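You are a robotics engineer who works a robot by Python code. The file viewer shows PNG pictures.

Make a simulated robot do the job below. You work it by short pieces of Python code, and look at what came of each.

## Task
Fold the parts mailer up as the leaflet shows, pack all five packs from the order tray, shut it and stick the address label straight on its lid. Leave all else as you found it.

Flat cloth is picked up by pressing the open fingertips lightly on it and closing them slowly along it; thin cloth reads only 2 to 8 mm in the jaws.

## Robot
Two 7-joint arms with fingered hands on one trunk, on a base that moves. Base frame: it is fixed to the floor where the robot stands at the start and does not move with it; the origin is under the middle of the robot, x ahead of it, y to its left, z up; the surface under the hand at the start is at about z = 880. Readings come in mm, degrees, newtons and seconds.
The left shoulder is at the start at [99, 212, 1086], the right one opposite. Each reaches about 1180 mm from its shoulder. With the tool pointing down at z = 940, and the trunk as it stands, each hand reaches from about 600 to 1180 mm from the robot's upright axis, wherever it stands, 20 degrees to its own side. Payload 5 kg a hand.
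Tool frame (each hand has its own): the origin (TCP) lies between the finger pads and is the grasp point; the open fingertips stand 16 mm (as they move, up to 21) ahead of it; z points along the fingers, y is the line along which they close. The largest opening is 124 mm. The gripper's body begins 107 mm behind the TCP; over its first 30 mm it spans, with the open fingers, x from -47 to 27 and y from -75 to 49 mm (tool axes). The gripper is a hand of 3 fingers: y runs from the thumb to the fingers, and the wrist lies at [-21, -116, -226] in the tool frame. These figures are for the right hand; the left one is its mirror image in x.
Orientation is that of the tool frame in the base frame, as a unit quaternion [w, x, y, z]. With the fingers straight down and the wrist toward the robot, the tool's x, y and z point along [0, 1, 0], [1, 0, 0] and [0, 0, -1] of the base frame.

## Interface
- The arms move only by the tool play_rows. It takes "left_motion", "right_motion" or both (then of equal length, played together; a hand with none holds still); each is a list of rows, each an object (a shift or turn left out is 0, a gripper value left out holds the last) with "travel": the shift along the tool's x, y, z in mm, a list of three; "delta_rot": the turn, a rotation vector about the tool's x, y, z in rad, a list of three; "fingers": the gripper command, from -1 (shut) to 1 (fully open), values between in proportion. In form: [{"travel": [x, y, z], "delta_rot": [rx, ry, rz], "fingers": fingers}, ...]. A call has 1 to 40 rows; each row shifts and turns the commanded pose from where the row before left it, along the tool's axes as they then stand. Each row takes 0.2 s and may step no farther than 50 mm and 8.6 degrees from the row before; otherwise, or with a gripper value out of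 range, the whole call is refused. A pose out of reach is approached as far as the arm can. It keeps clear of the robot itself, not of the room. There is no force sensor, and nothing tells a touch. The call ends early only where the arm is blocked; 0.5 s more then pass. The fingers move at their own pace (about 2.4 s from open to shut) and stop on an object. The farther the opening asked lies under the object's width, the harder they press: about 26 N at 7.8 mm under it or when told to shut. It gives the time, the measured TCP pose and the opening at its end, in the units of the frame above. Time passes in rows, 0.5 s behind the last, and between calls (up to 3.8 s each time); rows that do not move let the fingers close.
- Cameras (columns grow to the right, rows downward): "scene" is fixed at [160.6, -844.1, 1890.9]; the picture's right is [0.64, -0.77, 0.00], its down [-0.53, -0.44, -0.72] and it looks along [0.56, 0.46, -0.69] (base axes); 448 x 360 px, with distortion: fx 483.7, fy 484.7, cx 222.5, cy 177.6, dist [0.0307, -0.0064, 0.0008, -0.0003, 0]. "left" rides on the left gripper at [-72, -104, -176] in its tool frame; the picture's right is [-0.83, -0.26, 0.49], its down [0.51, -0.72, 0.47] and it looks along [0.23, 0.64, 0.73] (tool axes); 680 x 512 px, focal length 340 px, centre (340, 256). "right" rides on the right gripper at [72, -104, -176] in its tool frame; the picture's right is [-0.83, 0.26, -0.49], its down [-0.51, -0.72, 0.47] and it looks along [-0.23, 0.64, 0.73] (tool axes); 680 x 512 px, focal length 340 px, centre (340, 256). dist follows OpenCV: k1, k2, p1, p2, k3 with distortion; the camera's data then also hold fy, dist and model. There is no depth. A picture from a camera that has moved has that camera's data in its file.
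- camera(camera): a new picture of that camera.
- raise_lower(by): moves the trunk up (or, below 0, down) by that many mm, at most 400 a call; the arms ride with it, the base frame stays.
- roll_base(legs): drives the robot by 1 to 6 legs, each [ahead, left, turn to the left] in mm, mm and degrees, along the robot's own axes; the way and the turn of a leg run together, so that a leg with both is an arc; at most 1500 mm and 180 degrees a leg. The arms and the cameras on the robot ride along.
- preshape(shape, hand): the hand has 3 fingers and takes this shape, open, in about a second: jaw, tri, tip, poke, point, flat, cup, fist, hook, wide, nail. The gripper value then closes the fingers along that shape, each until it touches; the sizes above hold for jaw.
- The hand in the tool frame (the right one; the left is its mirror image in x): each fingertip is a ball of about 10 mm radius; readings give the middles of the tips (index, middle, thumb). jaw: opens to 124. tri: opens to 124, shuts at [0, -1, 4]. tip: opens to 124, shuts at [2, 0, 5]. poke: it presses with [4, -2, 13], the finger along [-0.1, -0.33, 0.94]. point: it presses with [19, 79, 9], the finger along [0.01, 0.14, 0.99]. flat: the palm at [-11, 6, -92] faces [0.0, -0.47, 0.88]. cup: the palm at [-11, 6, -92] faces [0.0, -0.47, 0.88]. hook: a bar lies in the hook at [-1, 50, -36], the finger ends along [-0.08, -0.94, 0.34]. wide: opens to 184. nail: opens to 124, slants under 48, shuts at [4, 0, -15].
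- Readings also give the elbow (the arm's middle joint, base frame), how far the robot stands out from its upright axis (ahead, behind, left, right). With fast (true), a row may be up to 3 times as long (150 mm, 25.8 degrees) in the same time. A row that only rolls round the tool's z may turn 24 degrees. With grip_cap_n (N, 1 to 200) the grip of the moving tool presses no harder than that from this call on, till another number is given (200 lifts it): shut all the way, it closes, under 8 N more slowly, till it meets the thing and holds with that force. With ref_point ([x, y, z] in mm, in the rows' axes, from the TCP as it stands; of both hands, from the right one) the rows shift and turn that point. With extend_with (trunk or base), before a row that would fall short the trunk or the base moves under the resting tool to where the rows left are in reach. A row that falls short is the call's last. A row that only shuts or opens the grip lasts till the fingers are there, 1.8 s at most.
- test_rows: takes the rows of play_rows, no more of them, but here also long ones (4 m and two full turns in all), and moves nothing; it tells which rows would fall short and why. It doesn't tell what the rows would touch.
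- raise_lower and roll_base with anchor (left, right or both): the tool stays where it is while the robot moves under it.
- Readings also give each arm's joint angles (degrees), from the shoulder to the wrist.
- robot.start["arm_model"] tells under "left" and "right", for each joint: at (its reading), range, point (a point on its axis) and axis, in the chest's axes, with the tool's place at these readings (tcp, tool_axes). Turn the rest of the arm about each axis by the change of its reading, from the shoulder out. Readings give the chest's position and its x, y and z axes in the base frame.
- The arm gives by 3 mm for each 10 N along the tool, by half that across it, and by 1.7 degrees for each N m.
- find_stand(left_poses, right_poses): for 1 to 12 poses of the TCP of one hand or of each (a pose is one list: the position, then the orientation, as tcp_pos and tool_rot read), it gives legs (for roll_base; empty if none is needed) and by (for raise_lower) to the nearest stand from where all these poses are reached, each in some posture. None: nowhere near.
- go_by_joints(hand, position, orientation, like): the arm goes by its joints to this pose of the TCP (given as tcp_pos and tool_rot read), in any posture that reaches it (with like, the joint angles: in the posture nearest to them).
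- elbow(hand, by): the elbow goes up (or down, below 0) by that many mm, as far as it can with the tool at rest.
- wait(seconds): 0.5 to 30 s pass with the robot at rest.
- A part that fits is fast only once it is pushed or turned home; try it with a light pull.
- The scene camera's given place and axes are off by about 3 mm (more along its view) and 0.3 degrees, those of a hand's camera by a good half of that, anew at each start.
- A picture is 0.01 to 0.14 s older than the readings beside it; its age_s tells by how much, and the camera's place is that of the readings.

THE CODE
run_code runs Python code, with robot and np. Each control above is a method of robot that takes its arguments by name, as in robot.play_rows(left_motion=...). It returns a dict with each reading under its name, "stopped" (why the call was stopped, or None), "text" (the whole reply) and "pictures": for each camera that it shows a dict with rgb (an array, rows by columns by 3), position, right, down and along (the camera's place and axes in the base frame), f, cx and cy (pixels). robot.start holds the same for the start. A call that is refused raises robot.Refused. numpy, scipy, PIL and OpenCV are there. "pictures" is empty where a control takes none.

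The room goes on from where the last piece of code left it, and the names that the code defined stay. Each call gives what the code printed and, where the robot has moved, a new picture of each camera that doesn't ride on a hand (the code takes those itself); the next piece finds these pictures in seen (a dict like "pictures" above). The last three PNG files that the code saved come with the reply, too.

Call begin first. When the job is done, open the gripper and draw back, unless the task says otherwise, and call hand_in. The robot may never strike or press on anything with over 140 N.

Request:
begin()

```text
The code runs in /workdir/runs/start0.
time_s: 0.0
left_tcp_pos: [778.9, 151.0, 1117.4]
left_tool_rot: [0.0, 0.707, 0.707, 0.0]
left_opening: 123.5
left_shape: jaw
left_fingertips: [[-8.8, 71.1, 4.4], [16.0, 71.4, 4.5], [-0.3, -71.7, 3.0]]
left_joint angles: [113.7, 31.2, -37.7, 104.4, 51.6, -115.2, 44.6]
left_elbow: [516.0, 439.8, 1023.9]
right_tcp_pos: [577.7, -386.0, 1080.8]
right_tool_rot: [0.0, 0.707, 0.707, 0.0]
right_opening: 123.6
right_shape: jaw
right_fingertips: [[8.8, 71.4, 4.1], [-15.6, 72.0, 5.6], [-0.3, -71.7, 2.4]]
right_joint angles: [46.6, 107.6, 12.2, 128.4, 93.2, -68.3, 43.7]
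right_elbow: [106.5, -663.6, 1242.9]
trunk travel left (down, up): [-275.0, 288.0]
robot x, y, heading: [-1.1, -1.6, -0.0]
stands out: [875.0, 297.0, 535.0, 759.0]
chest position: [83.0, 0.0, 1098.5]
chest axes: [[0.8074, 0.0, -0.59], [0.0, 1.0, 0.0], [0.59, 0.0, 0.8074]]
at 0 s; pictures: scene
```

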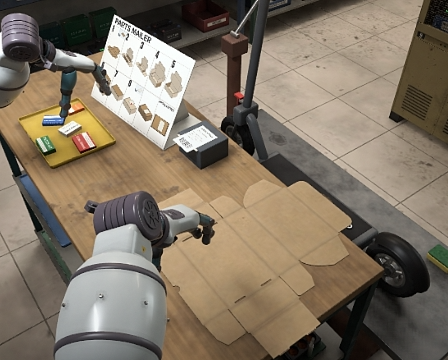

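```python
from PIL import Image
import numpy as np
print(robot.start.keys())
print(robot.start["arm_model"])
def save(p,name,scale=1):
    im=Image.fromarray(np.asarray(p['rgb']).astype(np.uint8))
    if scale!=1: im=im.resize((int(im.width*scale),int(im.height*scale)),Image.LANCZOS)
    im.save(name)
r=robot.camera(camera='left'); print(r['text']); pl=r['pictures']['left']; save(pl,'l.png',1.5)
r=robot.camera(camera='right'); pr=r['pictures']['right']; save(pr,'r.png',1.5)
save(robot.start['pictures']['scene'],'s.png',3)
print({k:v for k,v in pl.items() if k!='rgb'})
```

```text
dict_keys(['stopped', 'text', 'time_s', 'left_tcp_pos', 'left_tool_rot', 'left_opening', 'left_shape', 'left_fingertips', 'left_joint angles', 'left_elbow', 'right_tcp_pos', 'right_tool_rot', 'right_opening', 'right_shape', 'right_fingertips', 'right_joint angles', 'right_elbow', 'trunk travel left (down, up)', 'robot x, y, heading', 'stands out', 'chest position', 'chest axes', 'pictures', 'arm_model'])
{'left': {'at': [113.66, 31.22, -37.73, 104.37, 51.59, -115.17, 44.61], 'range': [[-66.0, 170.0], [-23.0, 147.0], [-147.0, 147.0], [2.0, 144.0], [-164.0, 164.0], [-115.0, 115.0], [-172.0, 172.0]], 'point': [[20.0, 127.9, 0.0], [20.0, 211.7, 0.0], [132.4, 286.1, 49.2], [393.7, 440.9, 194.7], [389.6, 364.5, 318.8], [323.4, 173.6, 541.0], [376.1, 173.6, 525.1]], 'axis': [[0.0, -1.0, 0.0], [-0.4013, 0.0, 0.916], [-0.7833, -0.5184, -0.3431], [0.6211, -0.6763, -0.396], [0.2204, 0.6356, -0.7399], [-0.2035, -0.7119, -0.6722], [-0.9571, 0.0, 0.2897]], 'slides': [False, False, False, False, False, False, False], 'tcp': [550.0, 152.3, 427.2], 'tool_axes': [[0.0, 1.0, 0.0], [0.8074, 0.0, 0.59], [0.59, 0.0, -0.8074]]}, 'right': {'at': [46.59, 107.61, 12.17, 128.39, 93.17, -68.28, 43.71], 'range': [[-66.0, 170.0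], [-23.0, 147.0], [-147.0, 147.0], [2.0, 144.0], [-164.0, 164.0], [-115.0, 115.0], [-172.0, 172.0]], 'point': [[20.0, -128.0, 0.0], [20.0, -211.7, 0.0], [-11.5, -348.5, 29.8], [-66.2, -665.4, 129.9], [16.8, -600.1, 230.4], [181.6, -407.4, 391.3], [234.2, -407.4, 375.4]], 'axis': [[0.0, -1.0, 0.0], [-0.6873, 0.0, -0.7264], [-0.2197, -0.9532, 0.2079], [-0.8217, 0.2957, 0.4872], [0.5486, 0.6419, 0.5358], [0.1995, -0.7228, 0.6617], [0.9573, -0.0004, -0.289]], 'slides': [False, False, False, False, False, False, False], 'tcp': [408.2, -386.1, 277.7], 'tool_axes': [[0.0004, 1.0, -0.0001], [0.807, -0.0002, 0.5906], [0.5906, -0.0003, -0.807]]}}
taken
{'position': array([ 676.2,   80.7, 1294.2]), 'right': array([-0.2622, -0.8301, -0.492 ]), 'down': array([-0.7211,  0.5074, -0.4719]), 'along': array([ 0.6413,  0.231 , -0.7316]), 'f': 340.5, 'cx': 340.0, 'cy': 256.0, 'age_s': 0.044}
at 0 s; pictures: l.png, r.png, s.png
```

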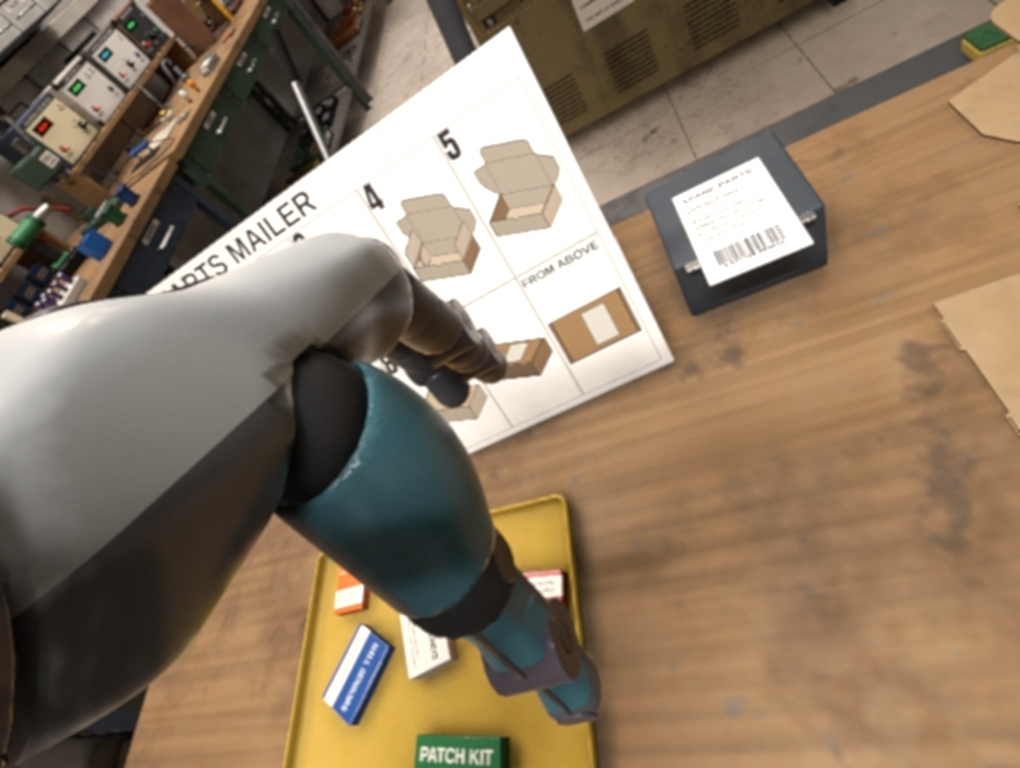

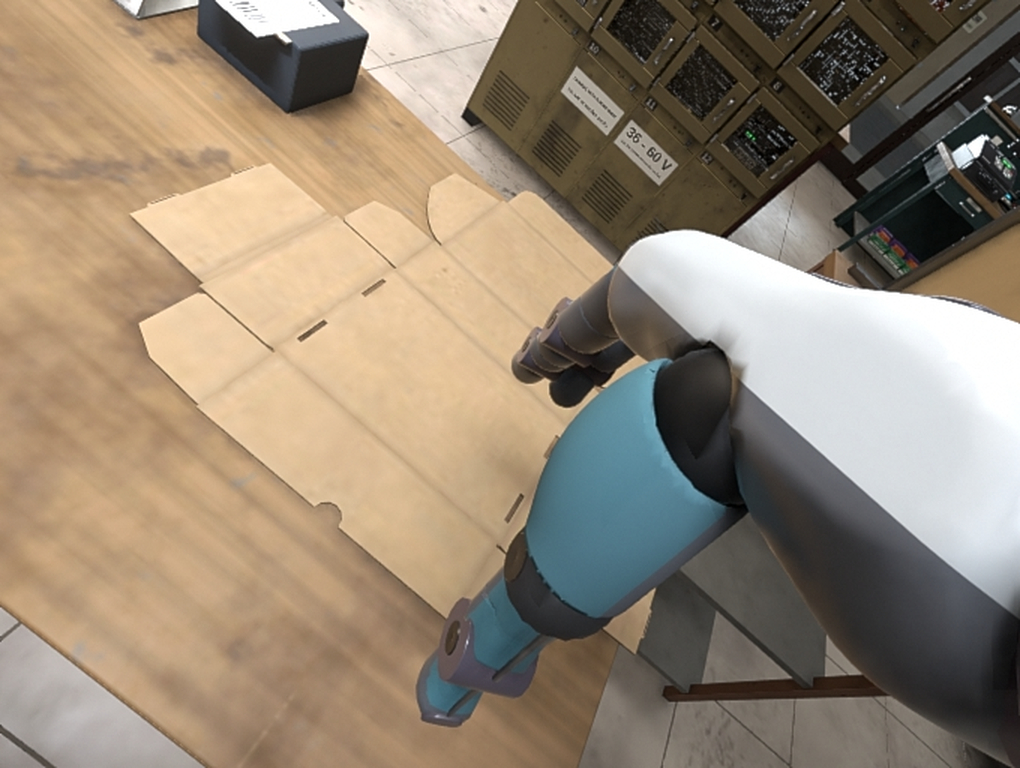

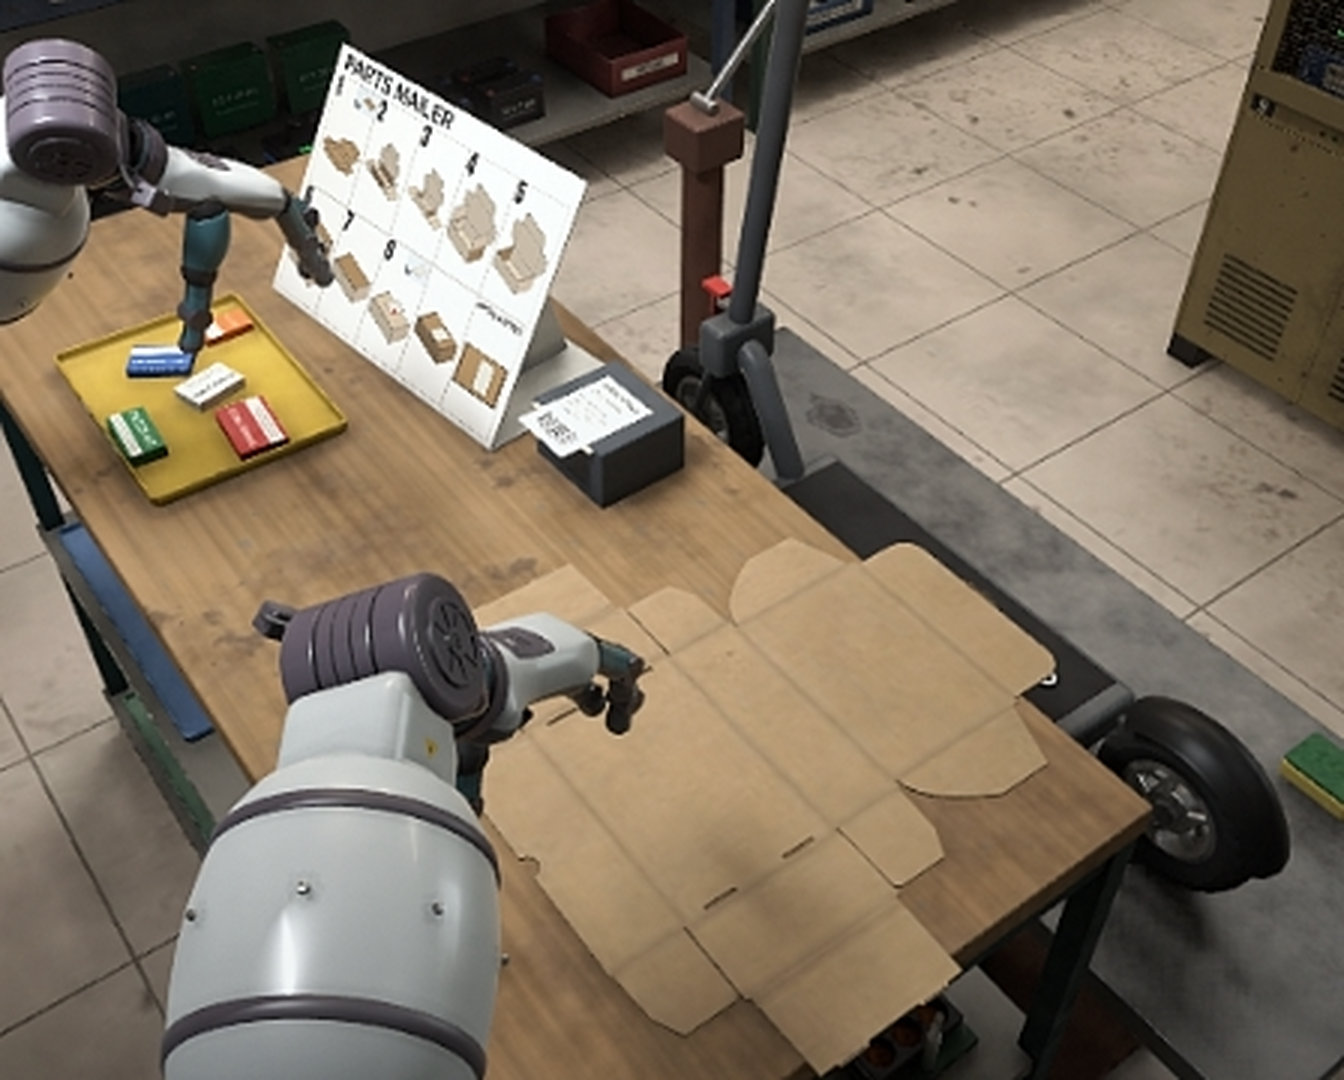

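```python
import cv2, json, time
from scipy.spatial.transform import Rotation as Rot, Slerp
np.set_printoptions(precision=2,suppress=True,linewidth=160)
S=dict(robot.start)
def upd(r):
    for k,v in r.items():
        if k not in('pictures',): S[k]=v
    return r
def q2R(q): return Rot.from_quat([q[1],q[2],q[3],q[0]]).as_matrix()
def R2q(R):
    x,y,z,w=Rot.from_matrix(R).as_quat(); return [float(w),float(x),float(y),float(z)]
def pose(h): return np.array(S[h+'_tcp_pos'],float), q2R(S[h+'_tool_rot'])
def nrm(v): v=np.array(v,float); return v/np.linalg.norm(v)
def ray(p,u,v):
    if 'dist' in p and p['dist'] is not None:
        K=np.array([[p['f'],0,p['cx']],[0,p.get('fy',p['f']),p['cy']],[0,0,1]])
        x,y=cv2.undistortPoints(np.array([[[u,v]]],float),K,np.array(p['dist'],float))[0,0]
    else:
        x=(u-p['cx'])/p['f']; y=(v-p['cy'])/p['f']
    d=np.array(p['right'])*x+np.array(p['down'])*y+np.array(p['along'])
    return np.array(p['position'],float), d/np.linalg.norm(d)
def hit(p,u,v,z=880):
    o,d=ray(p,u,v); return o+d*(z-o[2])/d[2]
def proj(p,P):
    P=np.atleast_2d(np.array(P,float))-np.array(p['position'])
    x=P@np.array(p['right']); y=P@np.array(p['down']); z=P@np.array(p['along'])
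    x=x/z;y=y/z
    if 'dist' in p and p['dist'] is not None:
        k1,k2,p1,p2,k3=p['dist']; r2=x*x+y*y; s=1+k1*r2+k2*r2*r2+k3*r2**3
        x,y=x*s+2*p1*x*y+p2*(r2+2*x*x), y*s+p1*(r2+2*y*y)+2*p2*x*y
    return np.stack([p['f']*x+p['cx'],p.get('fy',p['f'])*y+p['cy']],1)
def tri(obs):
    A=np.zeros((3,3));b=np.zeros(3);rs=[]
    for p,u,v in obs:
        o,d=ray(p,u,v);M=np.eye(3)-np.outer(d,d);A+=M;b+=M@o;rs.append((o,M))
    X=np.linalg.solve(A,b); return X,[round(float(np.linalg.norm(M@(X-o))),1) for o,M in rs]
def ortho(p,x0,x1,y0,y1,z=880,s=2):
    # picture: up = +x, left = +y
    xs=np.arange(x1,x0,-1/s); ys=np.arange(y1,y0,-1/s)
    X,Y=np.meshgrid(xs,ys,indexing='ij')
    uv=proj(p,np.stack([X.ravel(),Y.ravel(),np.full(X.size,z)],1)).astype(np.float32)
    im=cv2.remap(np.asarray(p['rgb']).astype(np.uint8),uv[:,0].reshape(X.shape),uv[:,1].reshape(X.shape),cv2.INTER_CUBIC)
    return im
def grid(im,x0,x1,y0,y1,s,step=50):
    im=im.copy()
    for x in range(int(np.ceil(x0/step)*step),int(x1),step):
        r=int(round((x1-x)*s)); cv2.line(im,(0,r),(14,r),(255,0,0),1); cv2.putText(im,str(x),(16,r+4),0,0.4,(255,0,0),1)
        for y in range(int(np.ceil(y0/step)*step),int(y1),step):
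            c=int(round((y1-y)*s)); cv2.drawMarker(im,(c,r),(0,0,255),cv2.MARKER_CROSS,6,1)
    for y in range(int(np.ceil(y0/step)*step),int(y1),step):
        c=int(round((y1-y)*s)); cv2.line(im,(c,0),(c,10),(255,0,0),1); cv2.putText(im,str(y),(c-15,22),0,0.4,(255,0,0),1)
    return im
def osave(p,name,x0,x1,y0,y1,z=880,s=2,step=50):
    Image.fromarray(grid(ortho(p,x0,x1,y0,y1,z,s),x0,x1,y0,y1,s,step)).save(name)
ps=robot.start['pictures']['scene']
print({k:v for k,v in ps.items() if k!='rgb'})
osave(ps,'so.png',350,1250,-750,750,880,0.9,100)
osave(pr,'ro.png',450,1200,-700,50,880,1.4,50)
for n,(u,v) in dict(leafBL=(275,290),leafBR=(492,448),tray1=(155,502),tray2=(346,425),tray3=(57,358),disp=(605,505),tabc=(1150,810)).items():
    print(n,hit(ps,u/3,v/3))
print(tri([(ps,586/3,180/3),(pl,510/1.5,27/1.5)]),tri([(ps,492/3,448/3),(pl,675/1.5,362/1.5)]))
```

```text
{'position': array([ 160.6, -844.1, 1890.9]), 'right': array([ 0.64, -0.77,  0.  ]), 'down': array([-0.53, -0.44, -0.72]), 'along': array([ 0.56,  0.46, -0.69]), 'f': 483.7, 'cx': 222.5, 'cy': 177.6, 'fy': 484.7, 'dist': array([ 0.03, -0.01,  0.  , -0.  ,  0.  ]), 'model': 'radial', 'age_s': 0.081}
leafBL [997.35 475.14 880.  ]
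leafBR [955.14  62.82 880.  ]
tray1 [672.81 267.94 880.  ]
tray2 [880.75 212.45 880.  ]
tray3 [749.47 557.59 880.  ]
disp [965.18 -90.38 880.  ]
tabc [ 975.46 -691.82  880.  ]
(array([1092.14,   36.31, 1149.58]), [1.3, 1.3]) (array([947.65,  53.45, 890.81]), [0.8, 0.8])
at 0 s; pictures: so.png, ro.png
```

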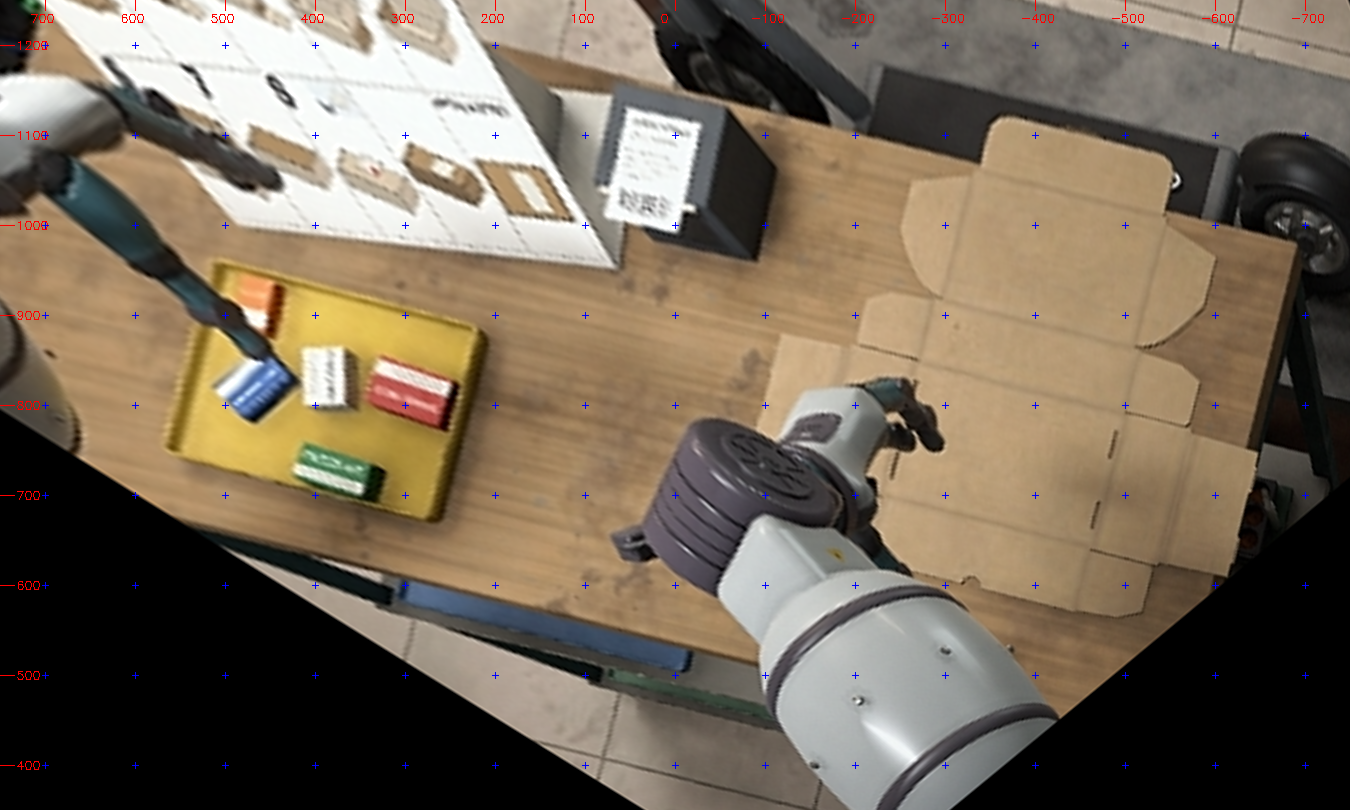

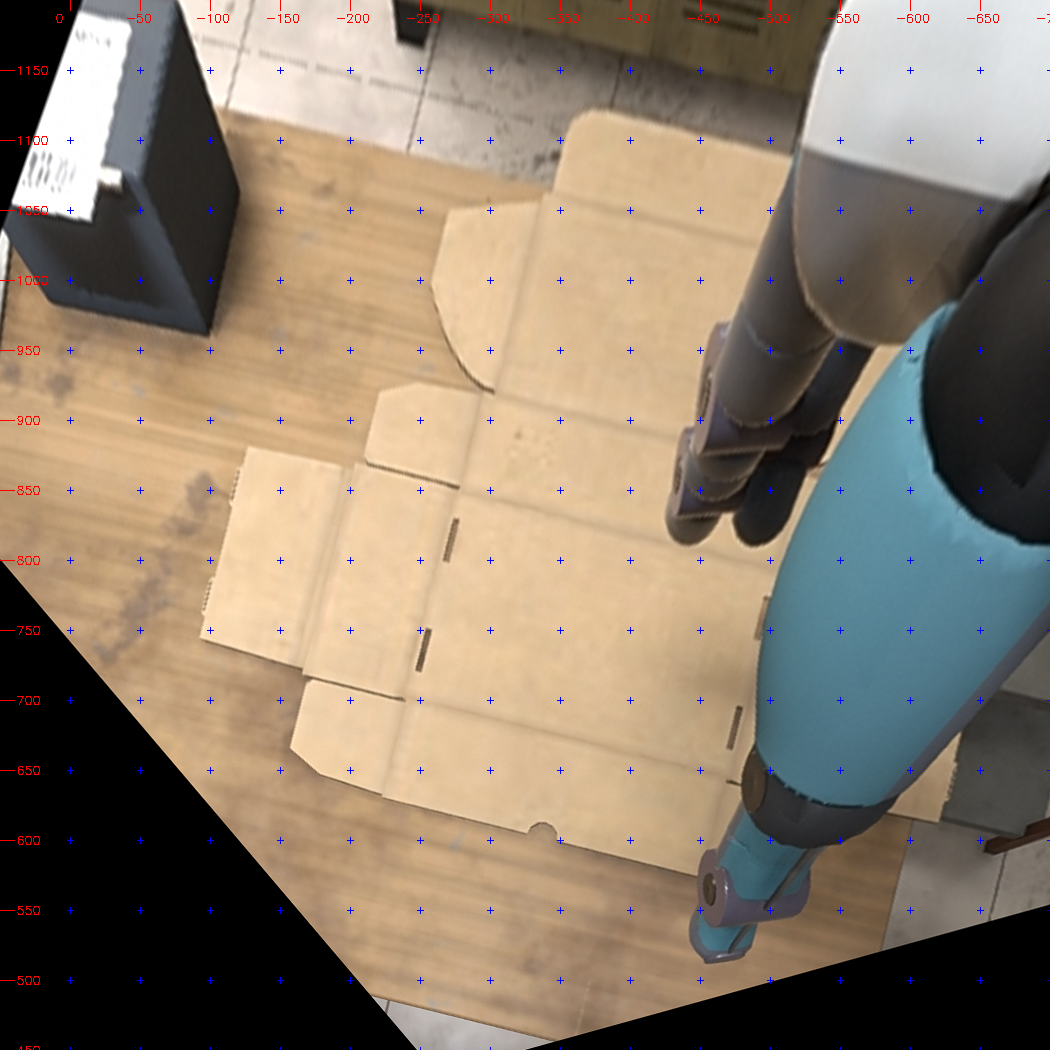

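```python
CMD={}  # commanded pose per hand
def sync(h=None):
    for k in ([h] if h else ['left','right']): CMD[k]=pose(k)
sync()
GR={'left':1.0,'right':1.0}
def mkrows(p0,R0,wps,step=40,astep=7.5):
    rows=[];p=p0.copy();R=R0.copy()
    for w in wps:
        p1=np.array(w[0],float) if w[0] is not None else p; R1=w[1] if len(w)>1 and w[1] is not None else R
        g=w[2] if len(w)>2 else None
        rv=Rot.from_matrix(R.T@R1).as_rotvec()
        n=max(1,int(np.ceil(np.linalg.norm(p1-p)/step-1e-9)),int(np.ceil(np.degrees(np.linalg.norm(rv))/astep-1e-9)))
        if len(w)>3: n=max(n,w[3])
        pa=p.copy();Ra=R.copy()
        for i in range(1,n+1):
            pn=pa+(p1-pa)*i/n; Rn=Ra@Rot.from_rotvec(rv*i/n).as_matrix()
            row={'travel':[float(x) for x in R.T@(pn-p)],'delta_rot':[float(x) for x in Rot.from_matrix(R.T@Rn).as_rotvec()]}
            if g is not None: row['fingers']=float(g)
            rows.append(row);p=pn;R=Rn
    return rows,p,R
def brief(r,hs=('left','right')):
    s='t=%.1f stopped=%s'%(r['time_s'],r['stopped'])
    for h in hs:
        if h+'_tcp_pos' in r: s+='\n  %s pos %s rot %s open %s j %s'%(h,r[h+'_tcp_pos'],r[h+'_tool_rot'],r[h+'_opening'],r.get(h+'_joint angles'))
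    print(s)
def shot(h,name=None,scale=1.5):
    p=robot.camera(camera=h)['pictures'][h]
    if name: save(p,name,scale)
    return p
p,R=pose('left')
rows,_,_=mkrows(p,R,[(p+[-30,200,30],R)])
r=robot.test_rows(left_motion=rows); print(r['text'])
r=upd(robot.play_rows(left_motion=rows)); print(r['text'])
pl2=shot('left','l.png')
```

```text
every row is in reach
left fingertips at the last pose, as now bent (base frame): [[820.0, 343.0, 1145.0], [820.0, 368.0, 1144.0], [677.0, 352.0, 1147.0]]
time_s: 1.9
left_tcp_pos: [748.1, 351.3, 1148.6]
left_tool_rot: [0.0, 0.707, 0.707, 0.0]
left_opening: 123.5
left_shape: jaw
left_fingertips: [[-8.8, 71.1, 4.4], [16.0, 71.4, 4.5], [-0.3, -71.7, 3.0]]
left_joint angles: [121.0, 57.5, -45.9, 103.7, 70.8, -101.1, 35.9]
left_elbow: [377.0, 601.0, 1089.8]
right_tcp_pos: [578.0, -386.5, 1080.4]
right_tool_rot: [0.0, 0.707, 0.707, 0.0]
right_opening: 123.9
right_shape: jaw
right_fingertips: [[8.8, 71.4, 4.1], [-15.6, 72.0, 5.6], [-0.3, -71.7, 2.4]]
right_joint angles: [46.3, 107.5, 11.9, 128.5, 92.7, -68.1, 43.9]
right_elbow: [104.7, -665.1, 1244.6]
left joints allow a turn about the tool's z of: [130.0, -80.0]
trunk travel left (down, up): [-275.0, 288.0]
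robot x, y, heading: [-1.1, -1.6, -0.0]
stands out: [843.0, 297.0, 696.0, 760.0]
chest position: [82.6, 0.6, 1101.1]
chest axes: [[0.809, 0.0001, -0.5879], [0.0001, 1.0, 0.0003], [0.5879, -0.0003, 0.809]]
at 2 s; pictures: scene, l.png
```

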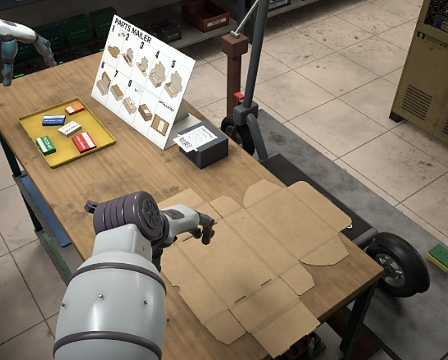

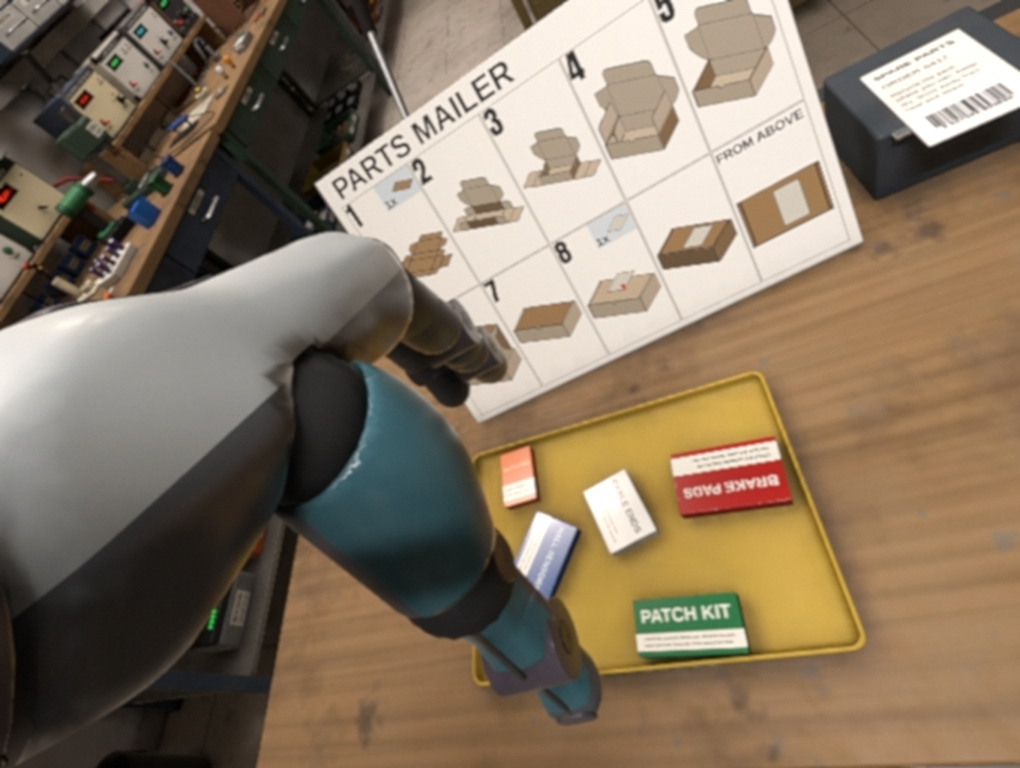

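```python
ps=seen['scene']
TL=tri([(ps,343/3,44/3),(pl2,315/1.5,183/1.5)]);BL=tri([(ps,274/3,289/3),(pl2,479/1.5,421/1.5)]);BR=tri([(ps,492/3,448/3),(pl2,863/1.5,242/1.5),(pl,675/1.5,362/1.5)]);TR=tri([(ps,586/3,180/3),(pl,510/1.5,27/1.5)])
print(TL,BL,BR,TR)
TL,BL,BR,TR=TL[0],BL[0],BR[0],TR[0]
eu=nrm((BR-BL)+(TR-TL)); ev=nrm((BL-TL)+(BR-TR)); en=np.cross(eu,ev); print(eu,ev,en)
def plane_img(p,O,eu,ev,W,H,s):
    U,V=np.meshgrid(np.arange(0,W,1/s),np.arange(0,H,1/s))
    P=O+U.ravel()[:,None]*eu+V.ravel()[:,None]*ev
    uv=proj(p,P).astype(np.float32)
    return cv2.remap(np.asarray(p['rgb']).astype(np.uint8),uv[:,0].reshape(U.shape),uv[:,1].reshape(U.shape),cv2.INTER_CUBIC)
Image.fromarray(plane_img(pl2,TL,eu,ev,430,305,3)).save('leaf.png')
```

```text
(array([1135.73,  445.98, 1153.42]), [1.8, 1.8]) (array([994.76, 465.8 , 892.73]), [5.7, 5.7]) (array([950.15,  54.69, 889.24]), [1.9, 2.4, 1.5]) (array([1092.14,   36.31, 1149.58]), [1.3, 1.3])
[-0.11 -0.99 -0.01] [-0.48  0.06 -0.88] [ 0.87 -0.09 -0.48]
at 2 s; pictures: leaf.png
```

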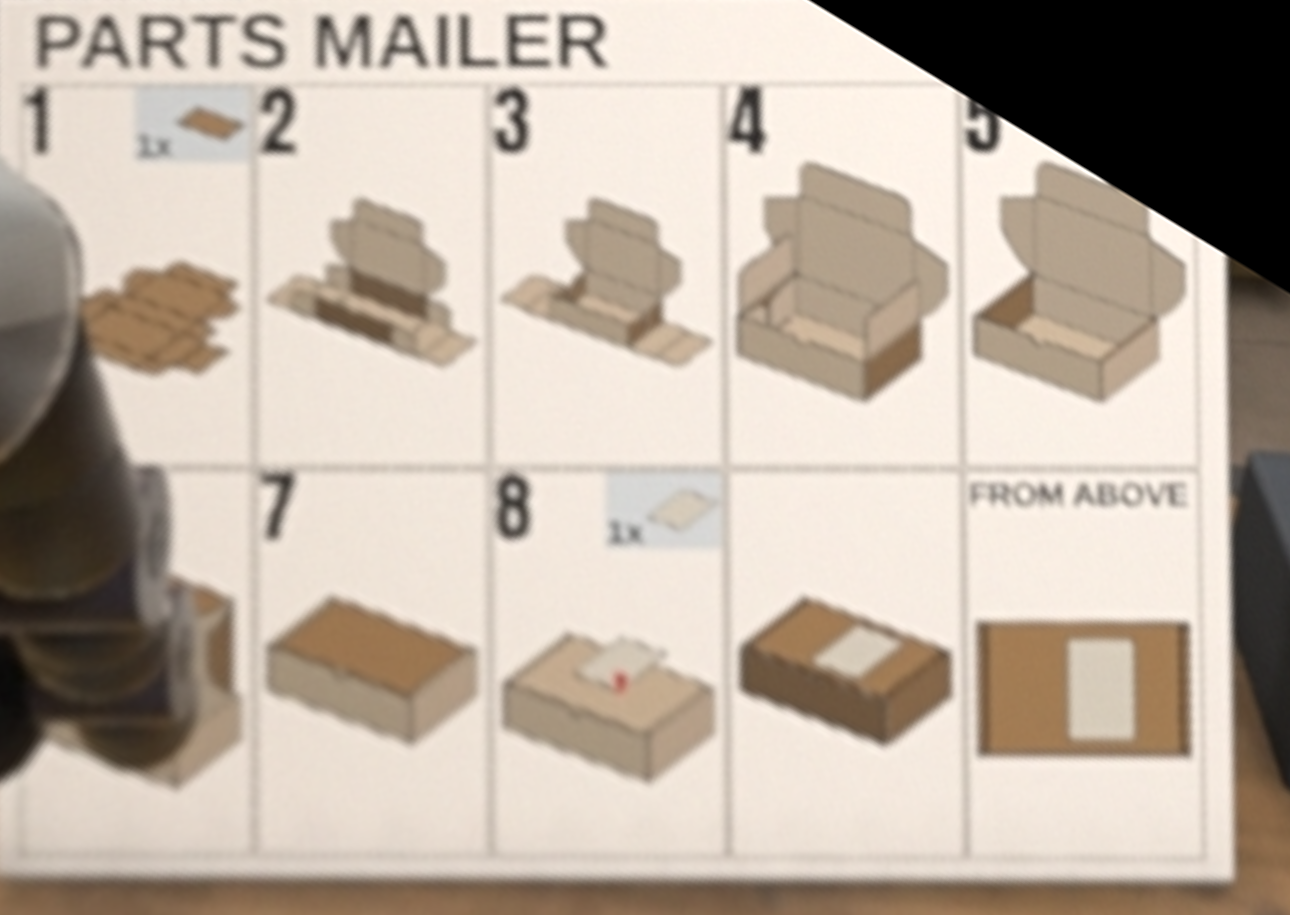

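```python
R0=np.array([[0,1,0],[1,0,0],[0,0,-1.]]).T
def Rx(a): return Rot.from_euler('x',a,degrees=True).as_matrix()
def Ry(a): return Rot.from_euler('y',a,degrees=True).as_matrix()
def Rz(a): return Rot.from_euler('z',a,degrees=True).as_matrix()
def play(L=None,Rr=None,quiet=False,**kw):
    """L / Rr : lists of rows; split in chunks of 40"""
    n=max(len(L or []),len(Rr or []))
    z={'travel':[0,0,0],'delta_rot':[0,0,0]}
    if L is not None and Rr is not None:
        L=L+[dict(z)]*(n-len(L)); Rr=Rr+[dict(z)]*(n-len(Rr))
    for i in range(0,n,40):
        a={}
        if L is not None: a['left_motion']=L[i:i+40]
        if Rr is not None: a['right_motion']=Rr[i:i+40]
        r=upd(robot.play_rows(**a,**kw))
        if r['stopped']: 
            print('STOPPED',r['stopped']); break
    if not quiet: brief(r,[h for h,m in(('left',L),('right',Rr)) if m is not None])
    return r
def mv(h,wps,step=40,astep=7.5,quiet=False,**kw):
    p,R=CMD[h]
    rows,p1,R1=mkrows(p,R,wps,step,astep)
    r=play(rows if h=='left' else None,rows if h=='right' else None,quiet,**kw)
    CMD[h]=(p1,R1)
    pm,Rm=pose(h)
    e=pm-p1; ea=np.degrees(np.linalg.norm(Rot.from_matrix(R1.T@Rm).as_rotvec()))
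    if not quiet or r['stopped']: print('   err',e,'%.1f deg'%ea)
    if r['stopped']: sync(h)
    return r
def tst(h,wps,step=40):
    p,R=CMD[h]; rows,_,_=mkrows(p,R,wps,step)
    r=robot.test_rows(**{h+'_motion':rows[:40]}); print(r['text']); return r
CMD['left']=(np.array([748.9,351,1147.4]),R0)
Rl=Ry(-20)@R0
tst('left',[([930,500,1000],Rl,-1)])
mv('left',[([800,450,1120],Rl,-1),([930,500,1000],Rl,-1)])
pa=shot('left','l.png'); Image.fromarray(plane_img(pa,TL,eu,ev,430,305,3)).save('leaf.png')
```

```text
every row is in reach
left fingertips at the last pose, as now bent (base frame): [[998.0, 492.0, 1022.0], [998.0, 517.0, 1021.0], [863.0, 501.0, 975.0]]
t=4.0 stopped=None
  left pos [927.8, 501.3, 1002.1] rot [0.123, 0.697, 0.696, 0.122] open 67.2 j [104.4, 61.5, -47.0, 86.3, 59.4, -58.1, 20.0]
   err [-2.2  1.3  2.1] 0.1 deg
at 4 s; pictures: scene, l.png, leaf.png
```

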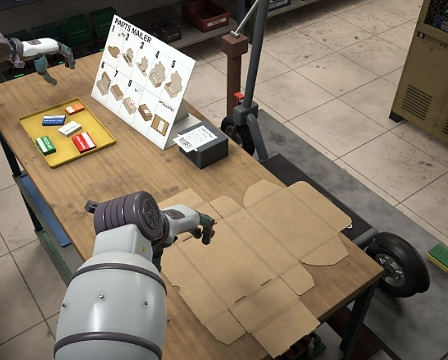

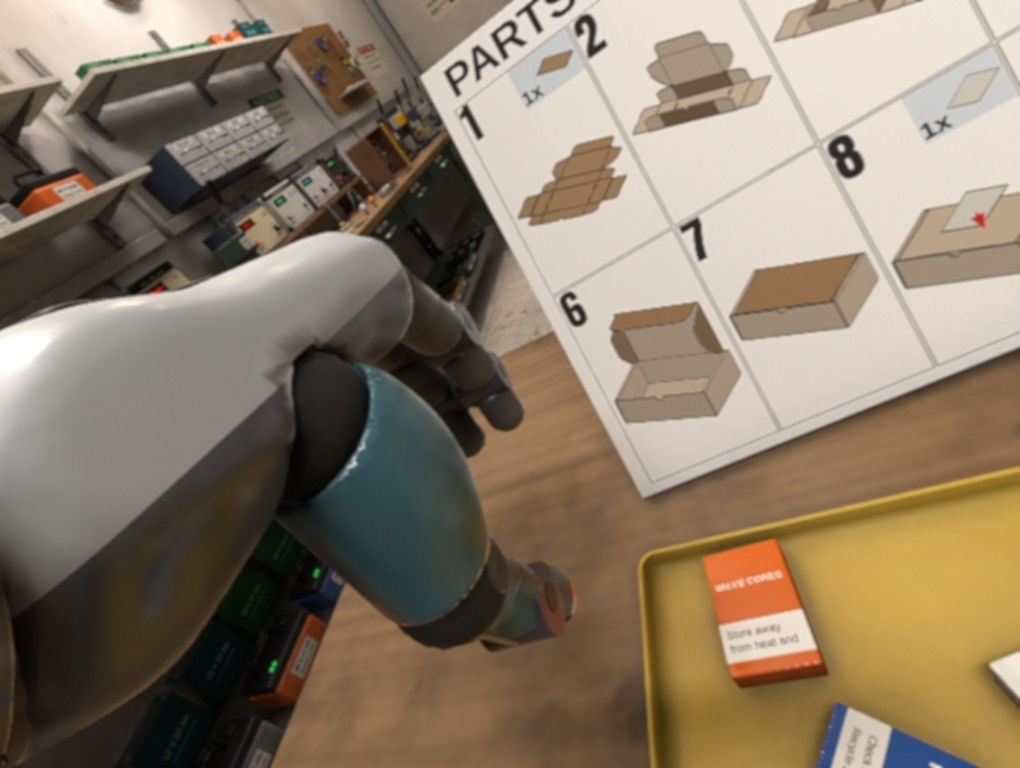

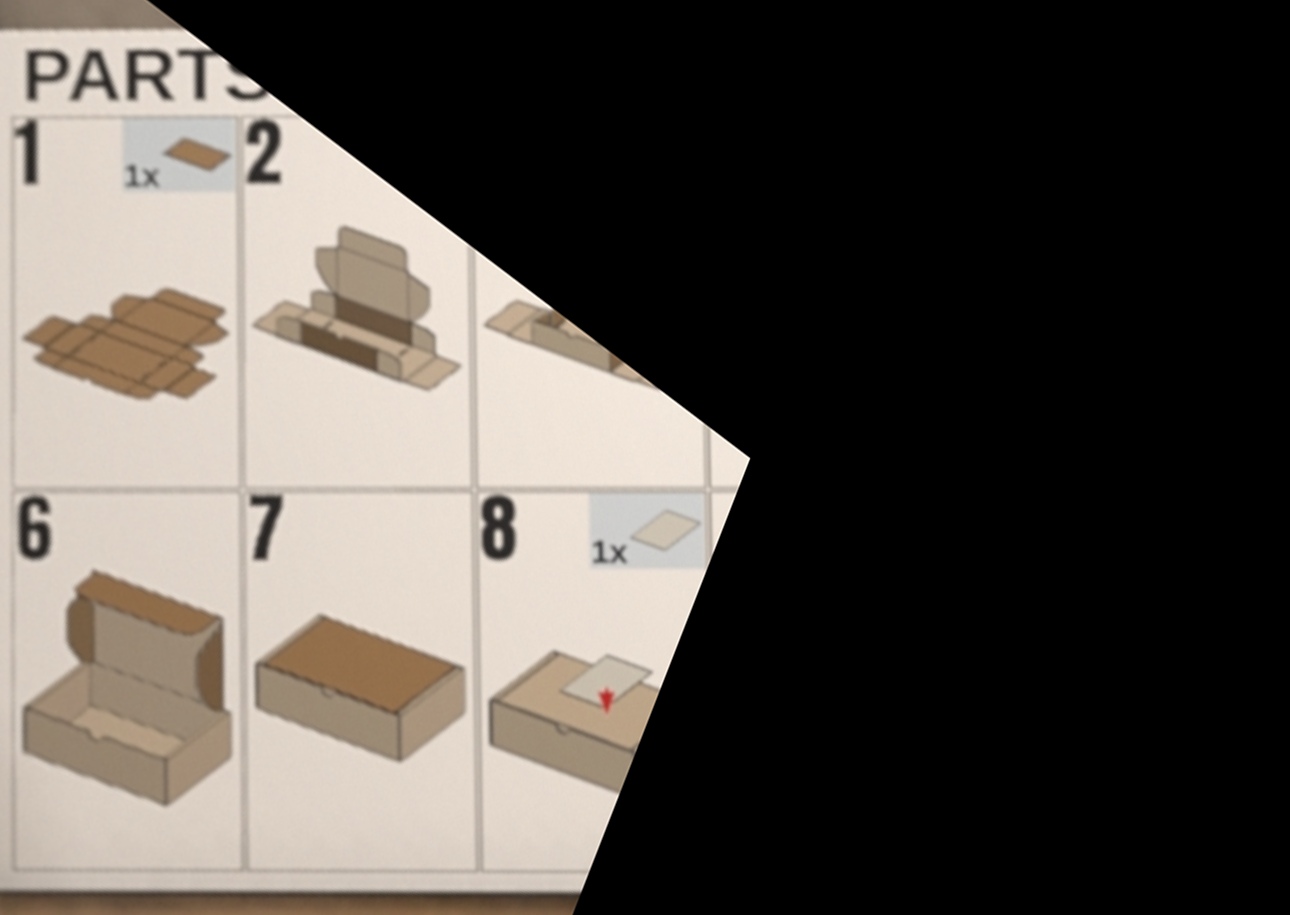

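```python
mv('left',[([965,370,1090],Rl,-1)])
pb=shot('left'); Image.fromarray(plane_img(pb,TL+eu*70+ev*20,eu,ev,260,150,5)).save('leaf1.png')
mv('left',[([955,230,1090],Rl,-1)])
pc=shot('left'); Image.fromarray(plane_img(pc,TL+eu*160+ev*20,eu,ev,260,150,5)).save('leaf2.png')
mv('left',[([905,220,1010],Rl,-1)])
pd=shot('left'); Image.fromarray(plane_img(pd,TL+eu*160+ev*150,eu,ev,260,150,5)).save('leaf3.png')
```

```text
t=7.5 stopped=None
  left pos [965.0, 369.9, 1091.0] rot [0.122, 0.696, 0.696, 0.123] open 0.0 j [114.5, 49.1, -49.4, 85.3, 51.6, -69.9, 27.5]
   err [ 0.  -0.1  1. ] 0.1 deg
t=8.8 stopped=None
  left pos [954.5, 232.5, 1092.4] rot [0.124, 0.697, 0.696, 0.123] open 0.0 j [116.3, 40.8, -52.8, 91.2, 44.1, -76.9, 39.2]
   err [-0.5  2.5  2.4] 0.2 deg
t=10.9 stopped=None
  left pos [904.1, 221.7, 1011.5] rot [0.125, 0.696, 0.696, 0.124] open 0.0 j [108.3, 46.1, -53.6, 103.5, 39.8, -76.0, 47.1]
   err [-0.9  1.7  1.5] 0.3 deg
at 11 s; pictures: scene, leaf1.png, leaf2.png, leaf3.png
```

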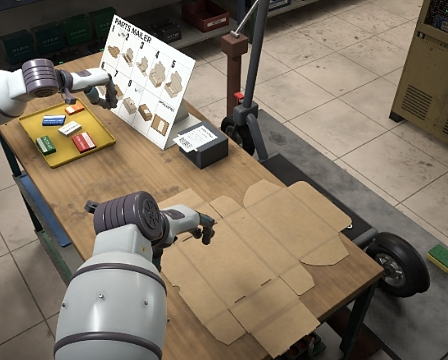

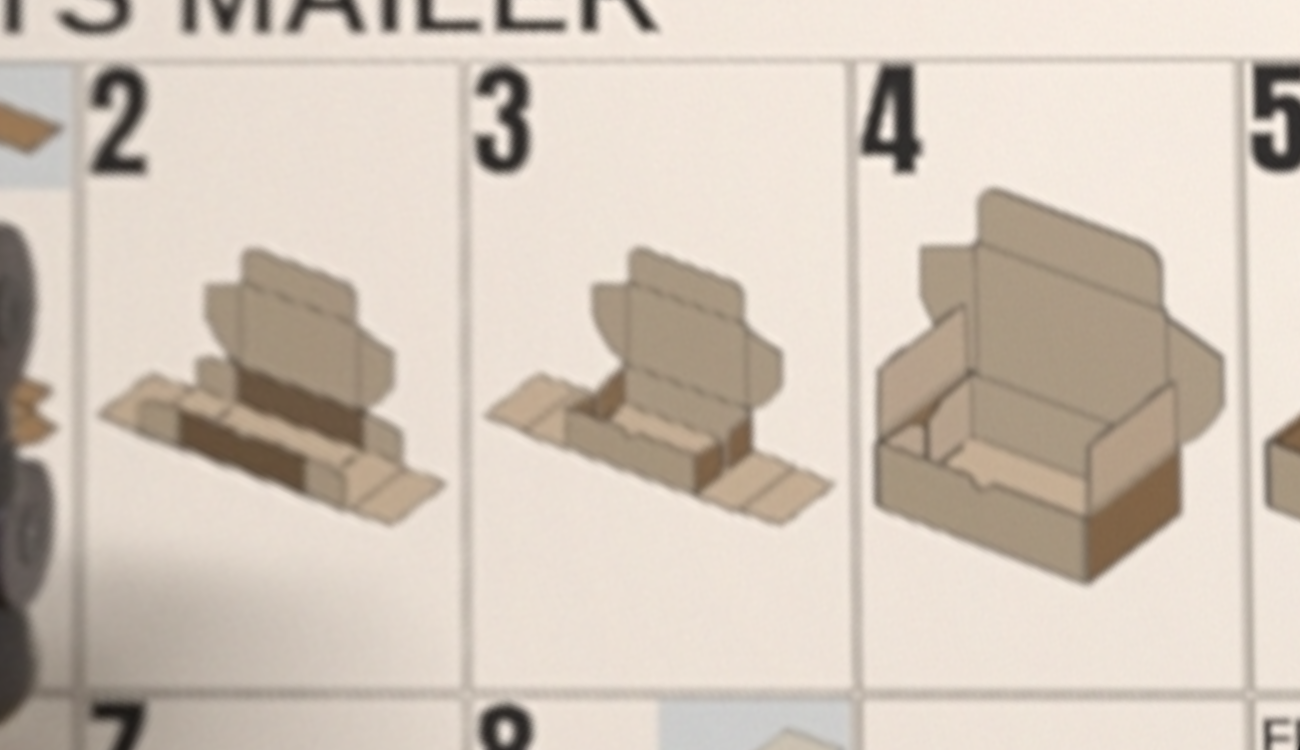

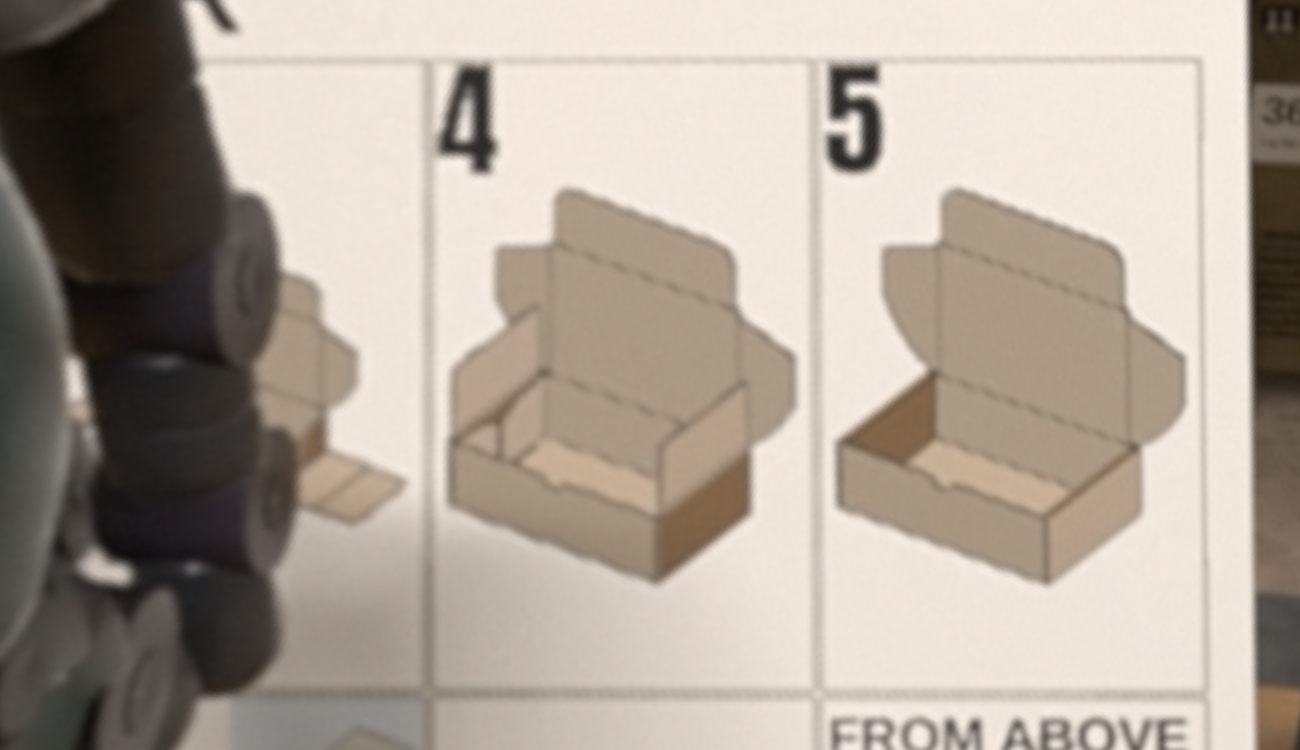

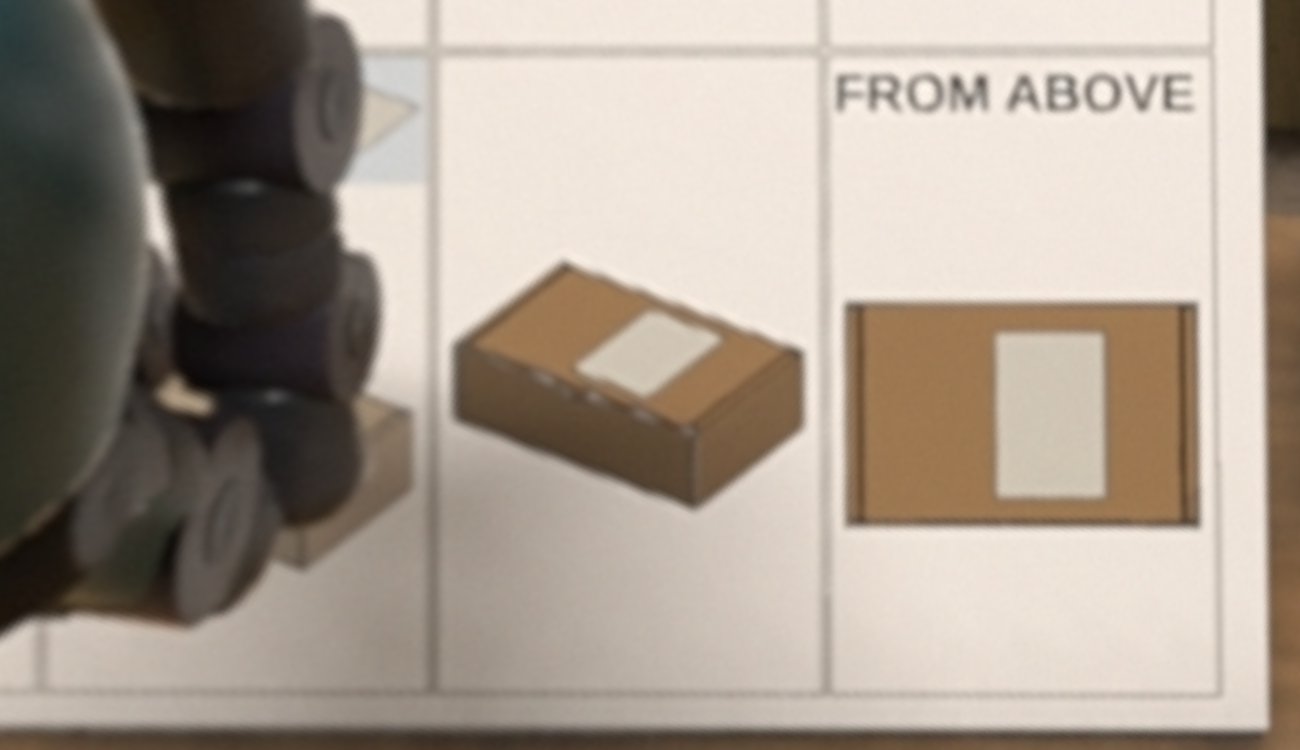

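```python
mv('left',[([780,260,1100],Rl,-1)])
mv('right',[([640,-386,1100],Rl,-1)])
r=upd(robot.roll_base(legs=[[-45,-185,-13.3]])); print(r['text']); sync()
pr=shot('right','r.png'); pl=shot('left','l.png')
```

```text
t=15.0 stopped=None
  left pos [779.4, 263.1, 1100.3] rot [0.124, 0.697, 0.695, 0.122] open 0.0 j [112.6, 56.8, -47.4, 118.4, 51.4, -86.0, 48.9]
   err [-0.6  3.1  0.3] 0.2 deg
t=16.2 stopped=None
  right pos [639.0, -386.7, 1099.4] rot [0.121, 0.697, 0.696, 0.124] open 98.0 j [48.0, 100.9, 10.6, 131.2, 71.3, -58.9, 52.0]
   err [-1.  -0.7 -0.6] 0.3 deg
time_s: 19.2
left_tcp_pos: [752.3, -103.3, 1100.7]
left_tool_rot: [0.138, 0.774, 0.609, 0.106]
left_opening: 0.0
left_shape: jaw
left_fingertips: [[-10.6, 4.1, 5.3], [15.5, 1.7, 3.5], [1.5, -4.6, 1.8]]
left_joint angles: [112.6, 56.9, -47.3, 118.4, 51.4, -86.0, 48.9]
left_elbow: [443.6, 315.1, 1040.4]
right_tcp_pos: [463.9, -703.3, 1099.3]
right_tool_rot: [0.136, 0.774, 0.609, 0.108]
right_opening: 6.5
right_shape: jaw
right_fingertips: [[8.5, 9.3, 6.3], [-14.8, 9.9, 5.7], [0.3, -19.5, 3.2]]
right_joint angles: [48.1, 100.9, 10.6, 131.3, 71.3, -58.9, 52.0]
right_elbow: [-115.6, -866.2, 1185.2]
trunk travel left (down, up): [-273.0, 290.0]
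robot x, y, heading: [-66.4, -174.4, -14.0]
stands out: [821.0, 297.0, 693.0, 770.0]
chest position: [13.5, -195.7, 1096.1]
chest axes: [[0.7841, -0.1887, -0.5913], [0.2338, 0.9723, -0.0002], [0.5749, -0.1381, 0.8065]]
at 20 s; pictures: scene, r.png, l.png
```

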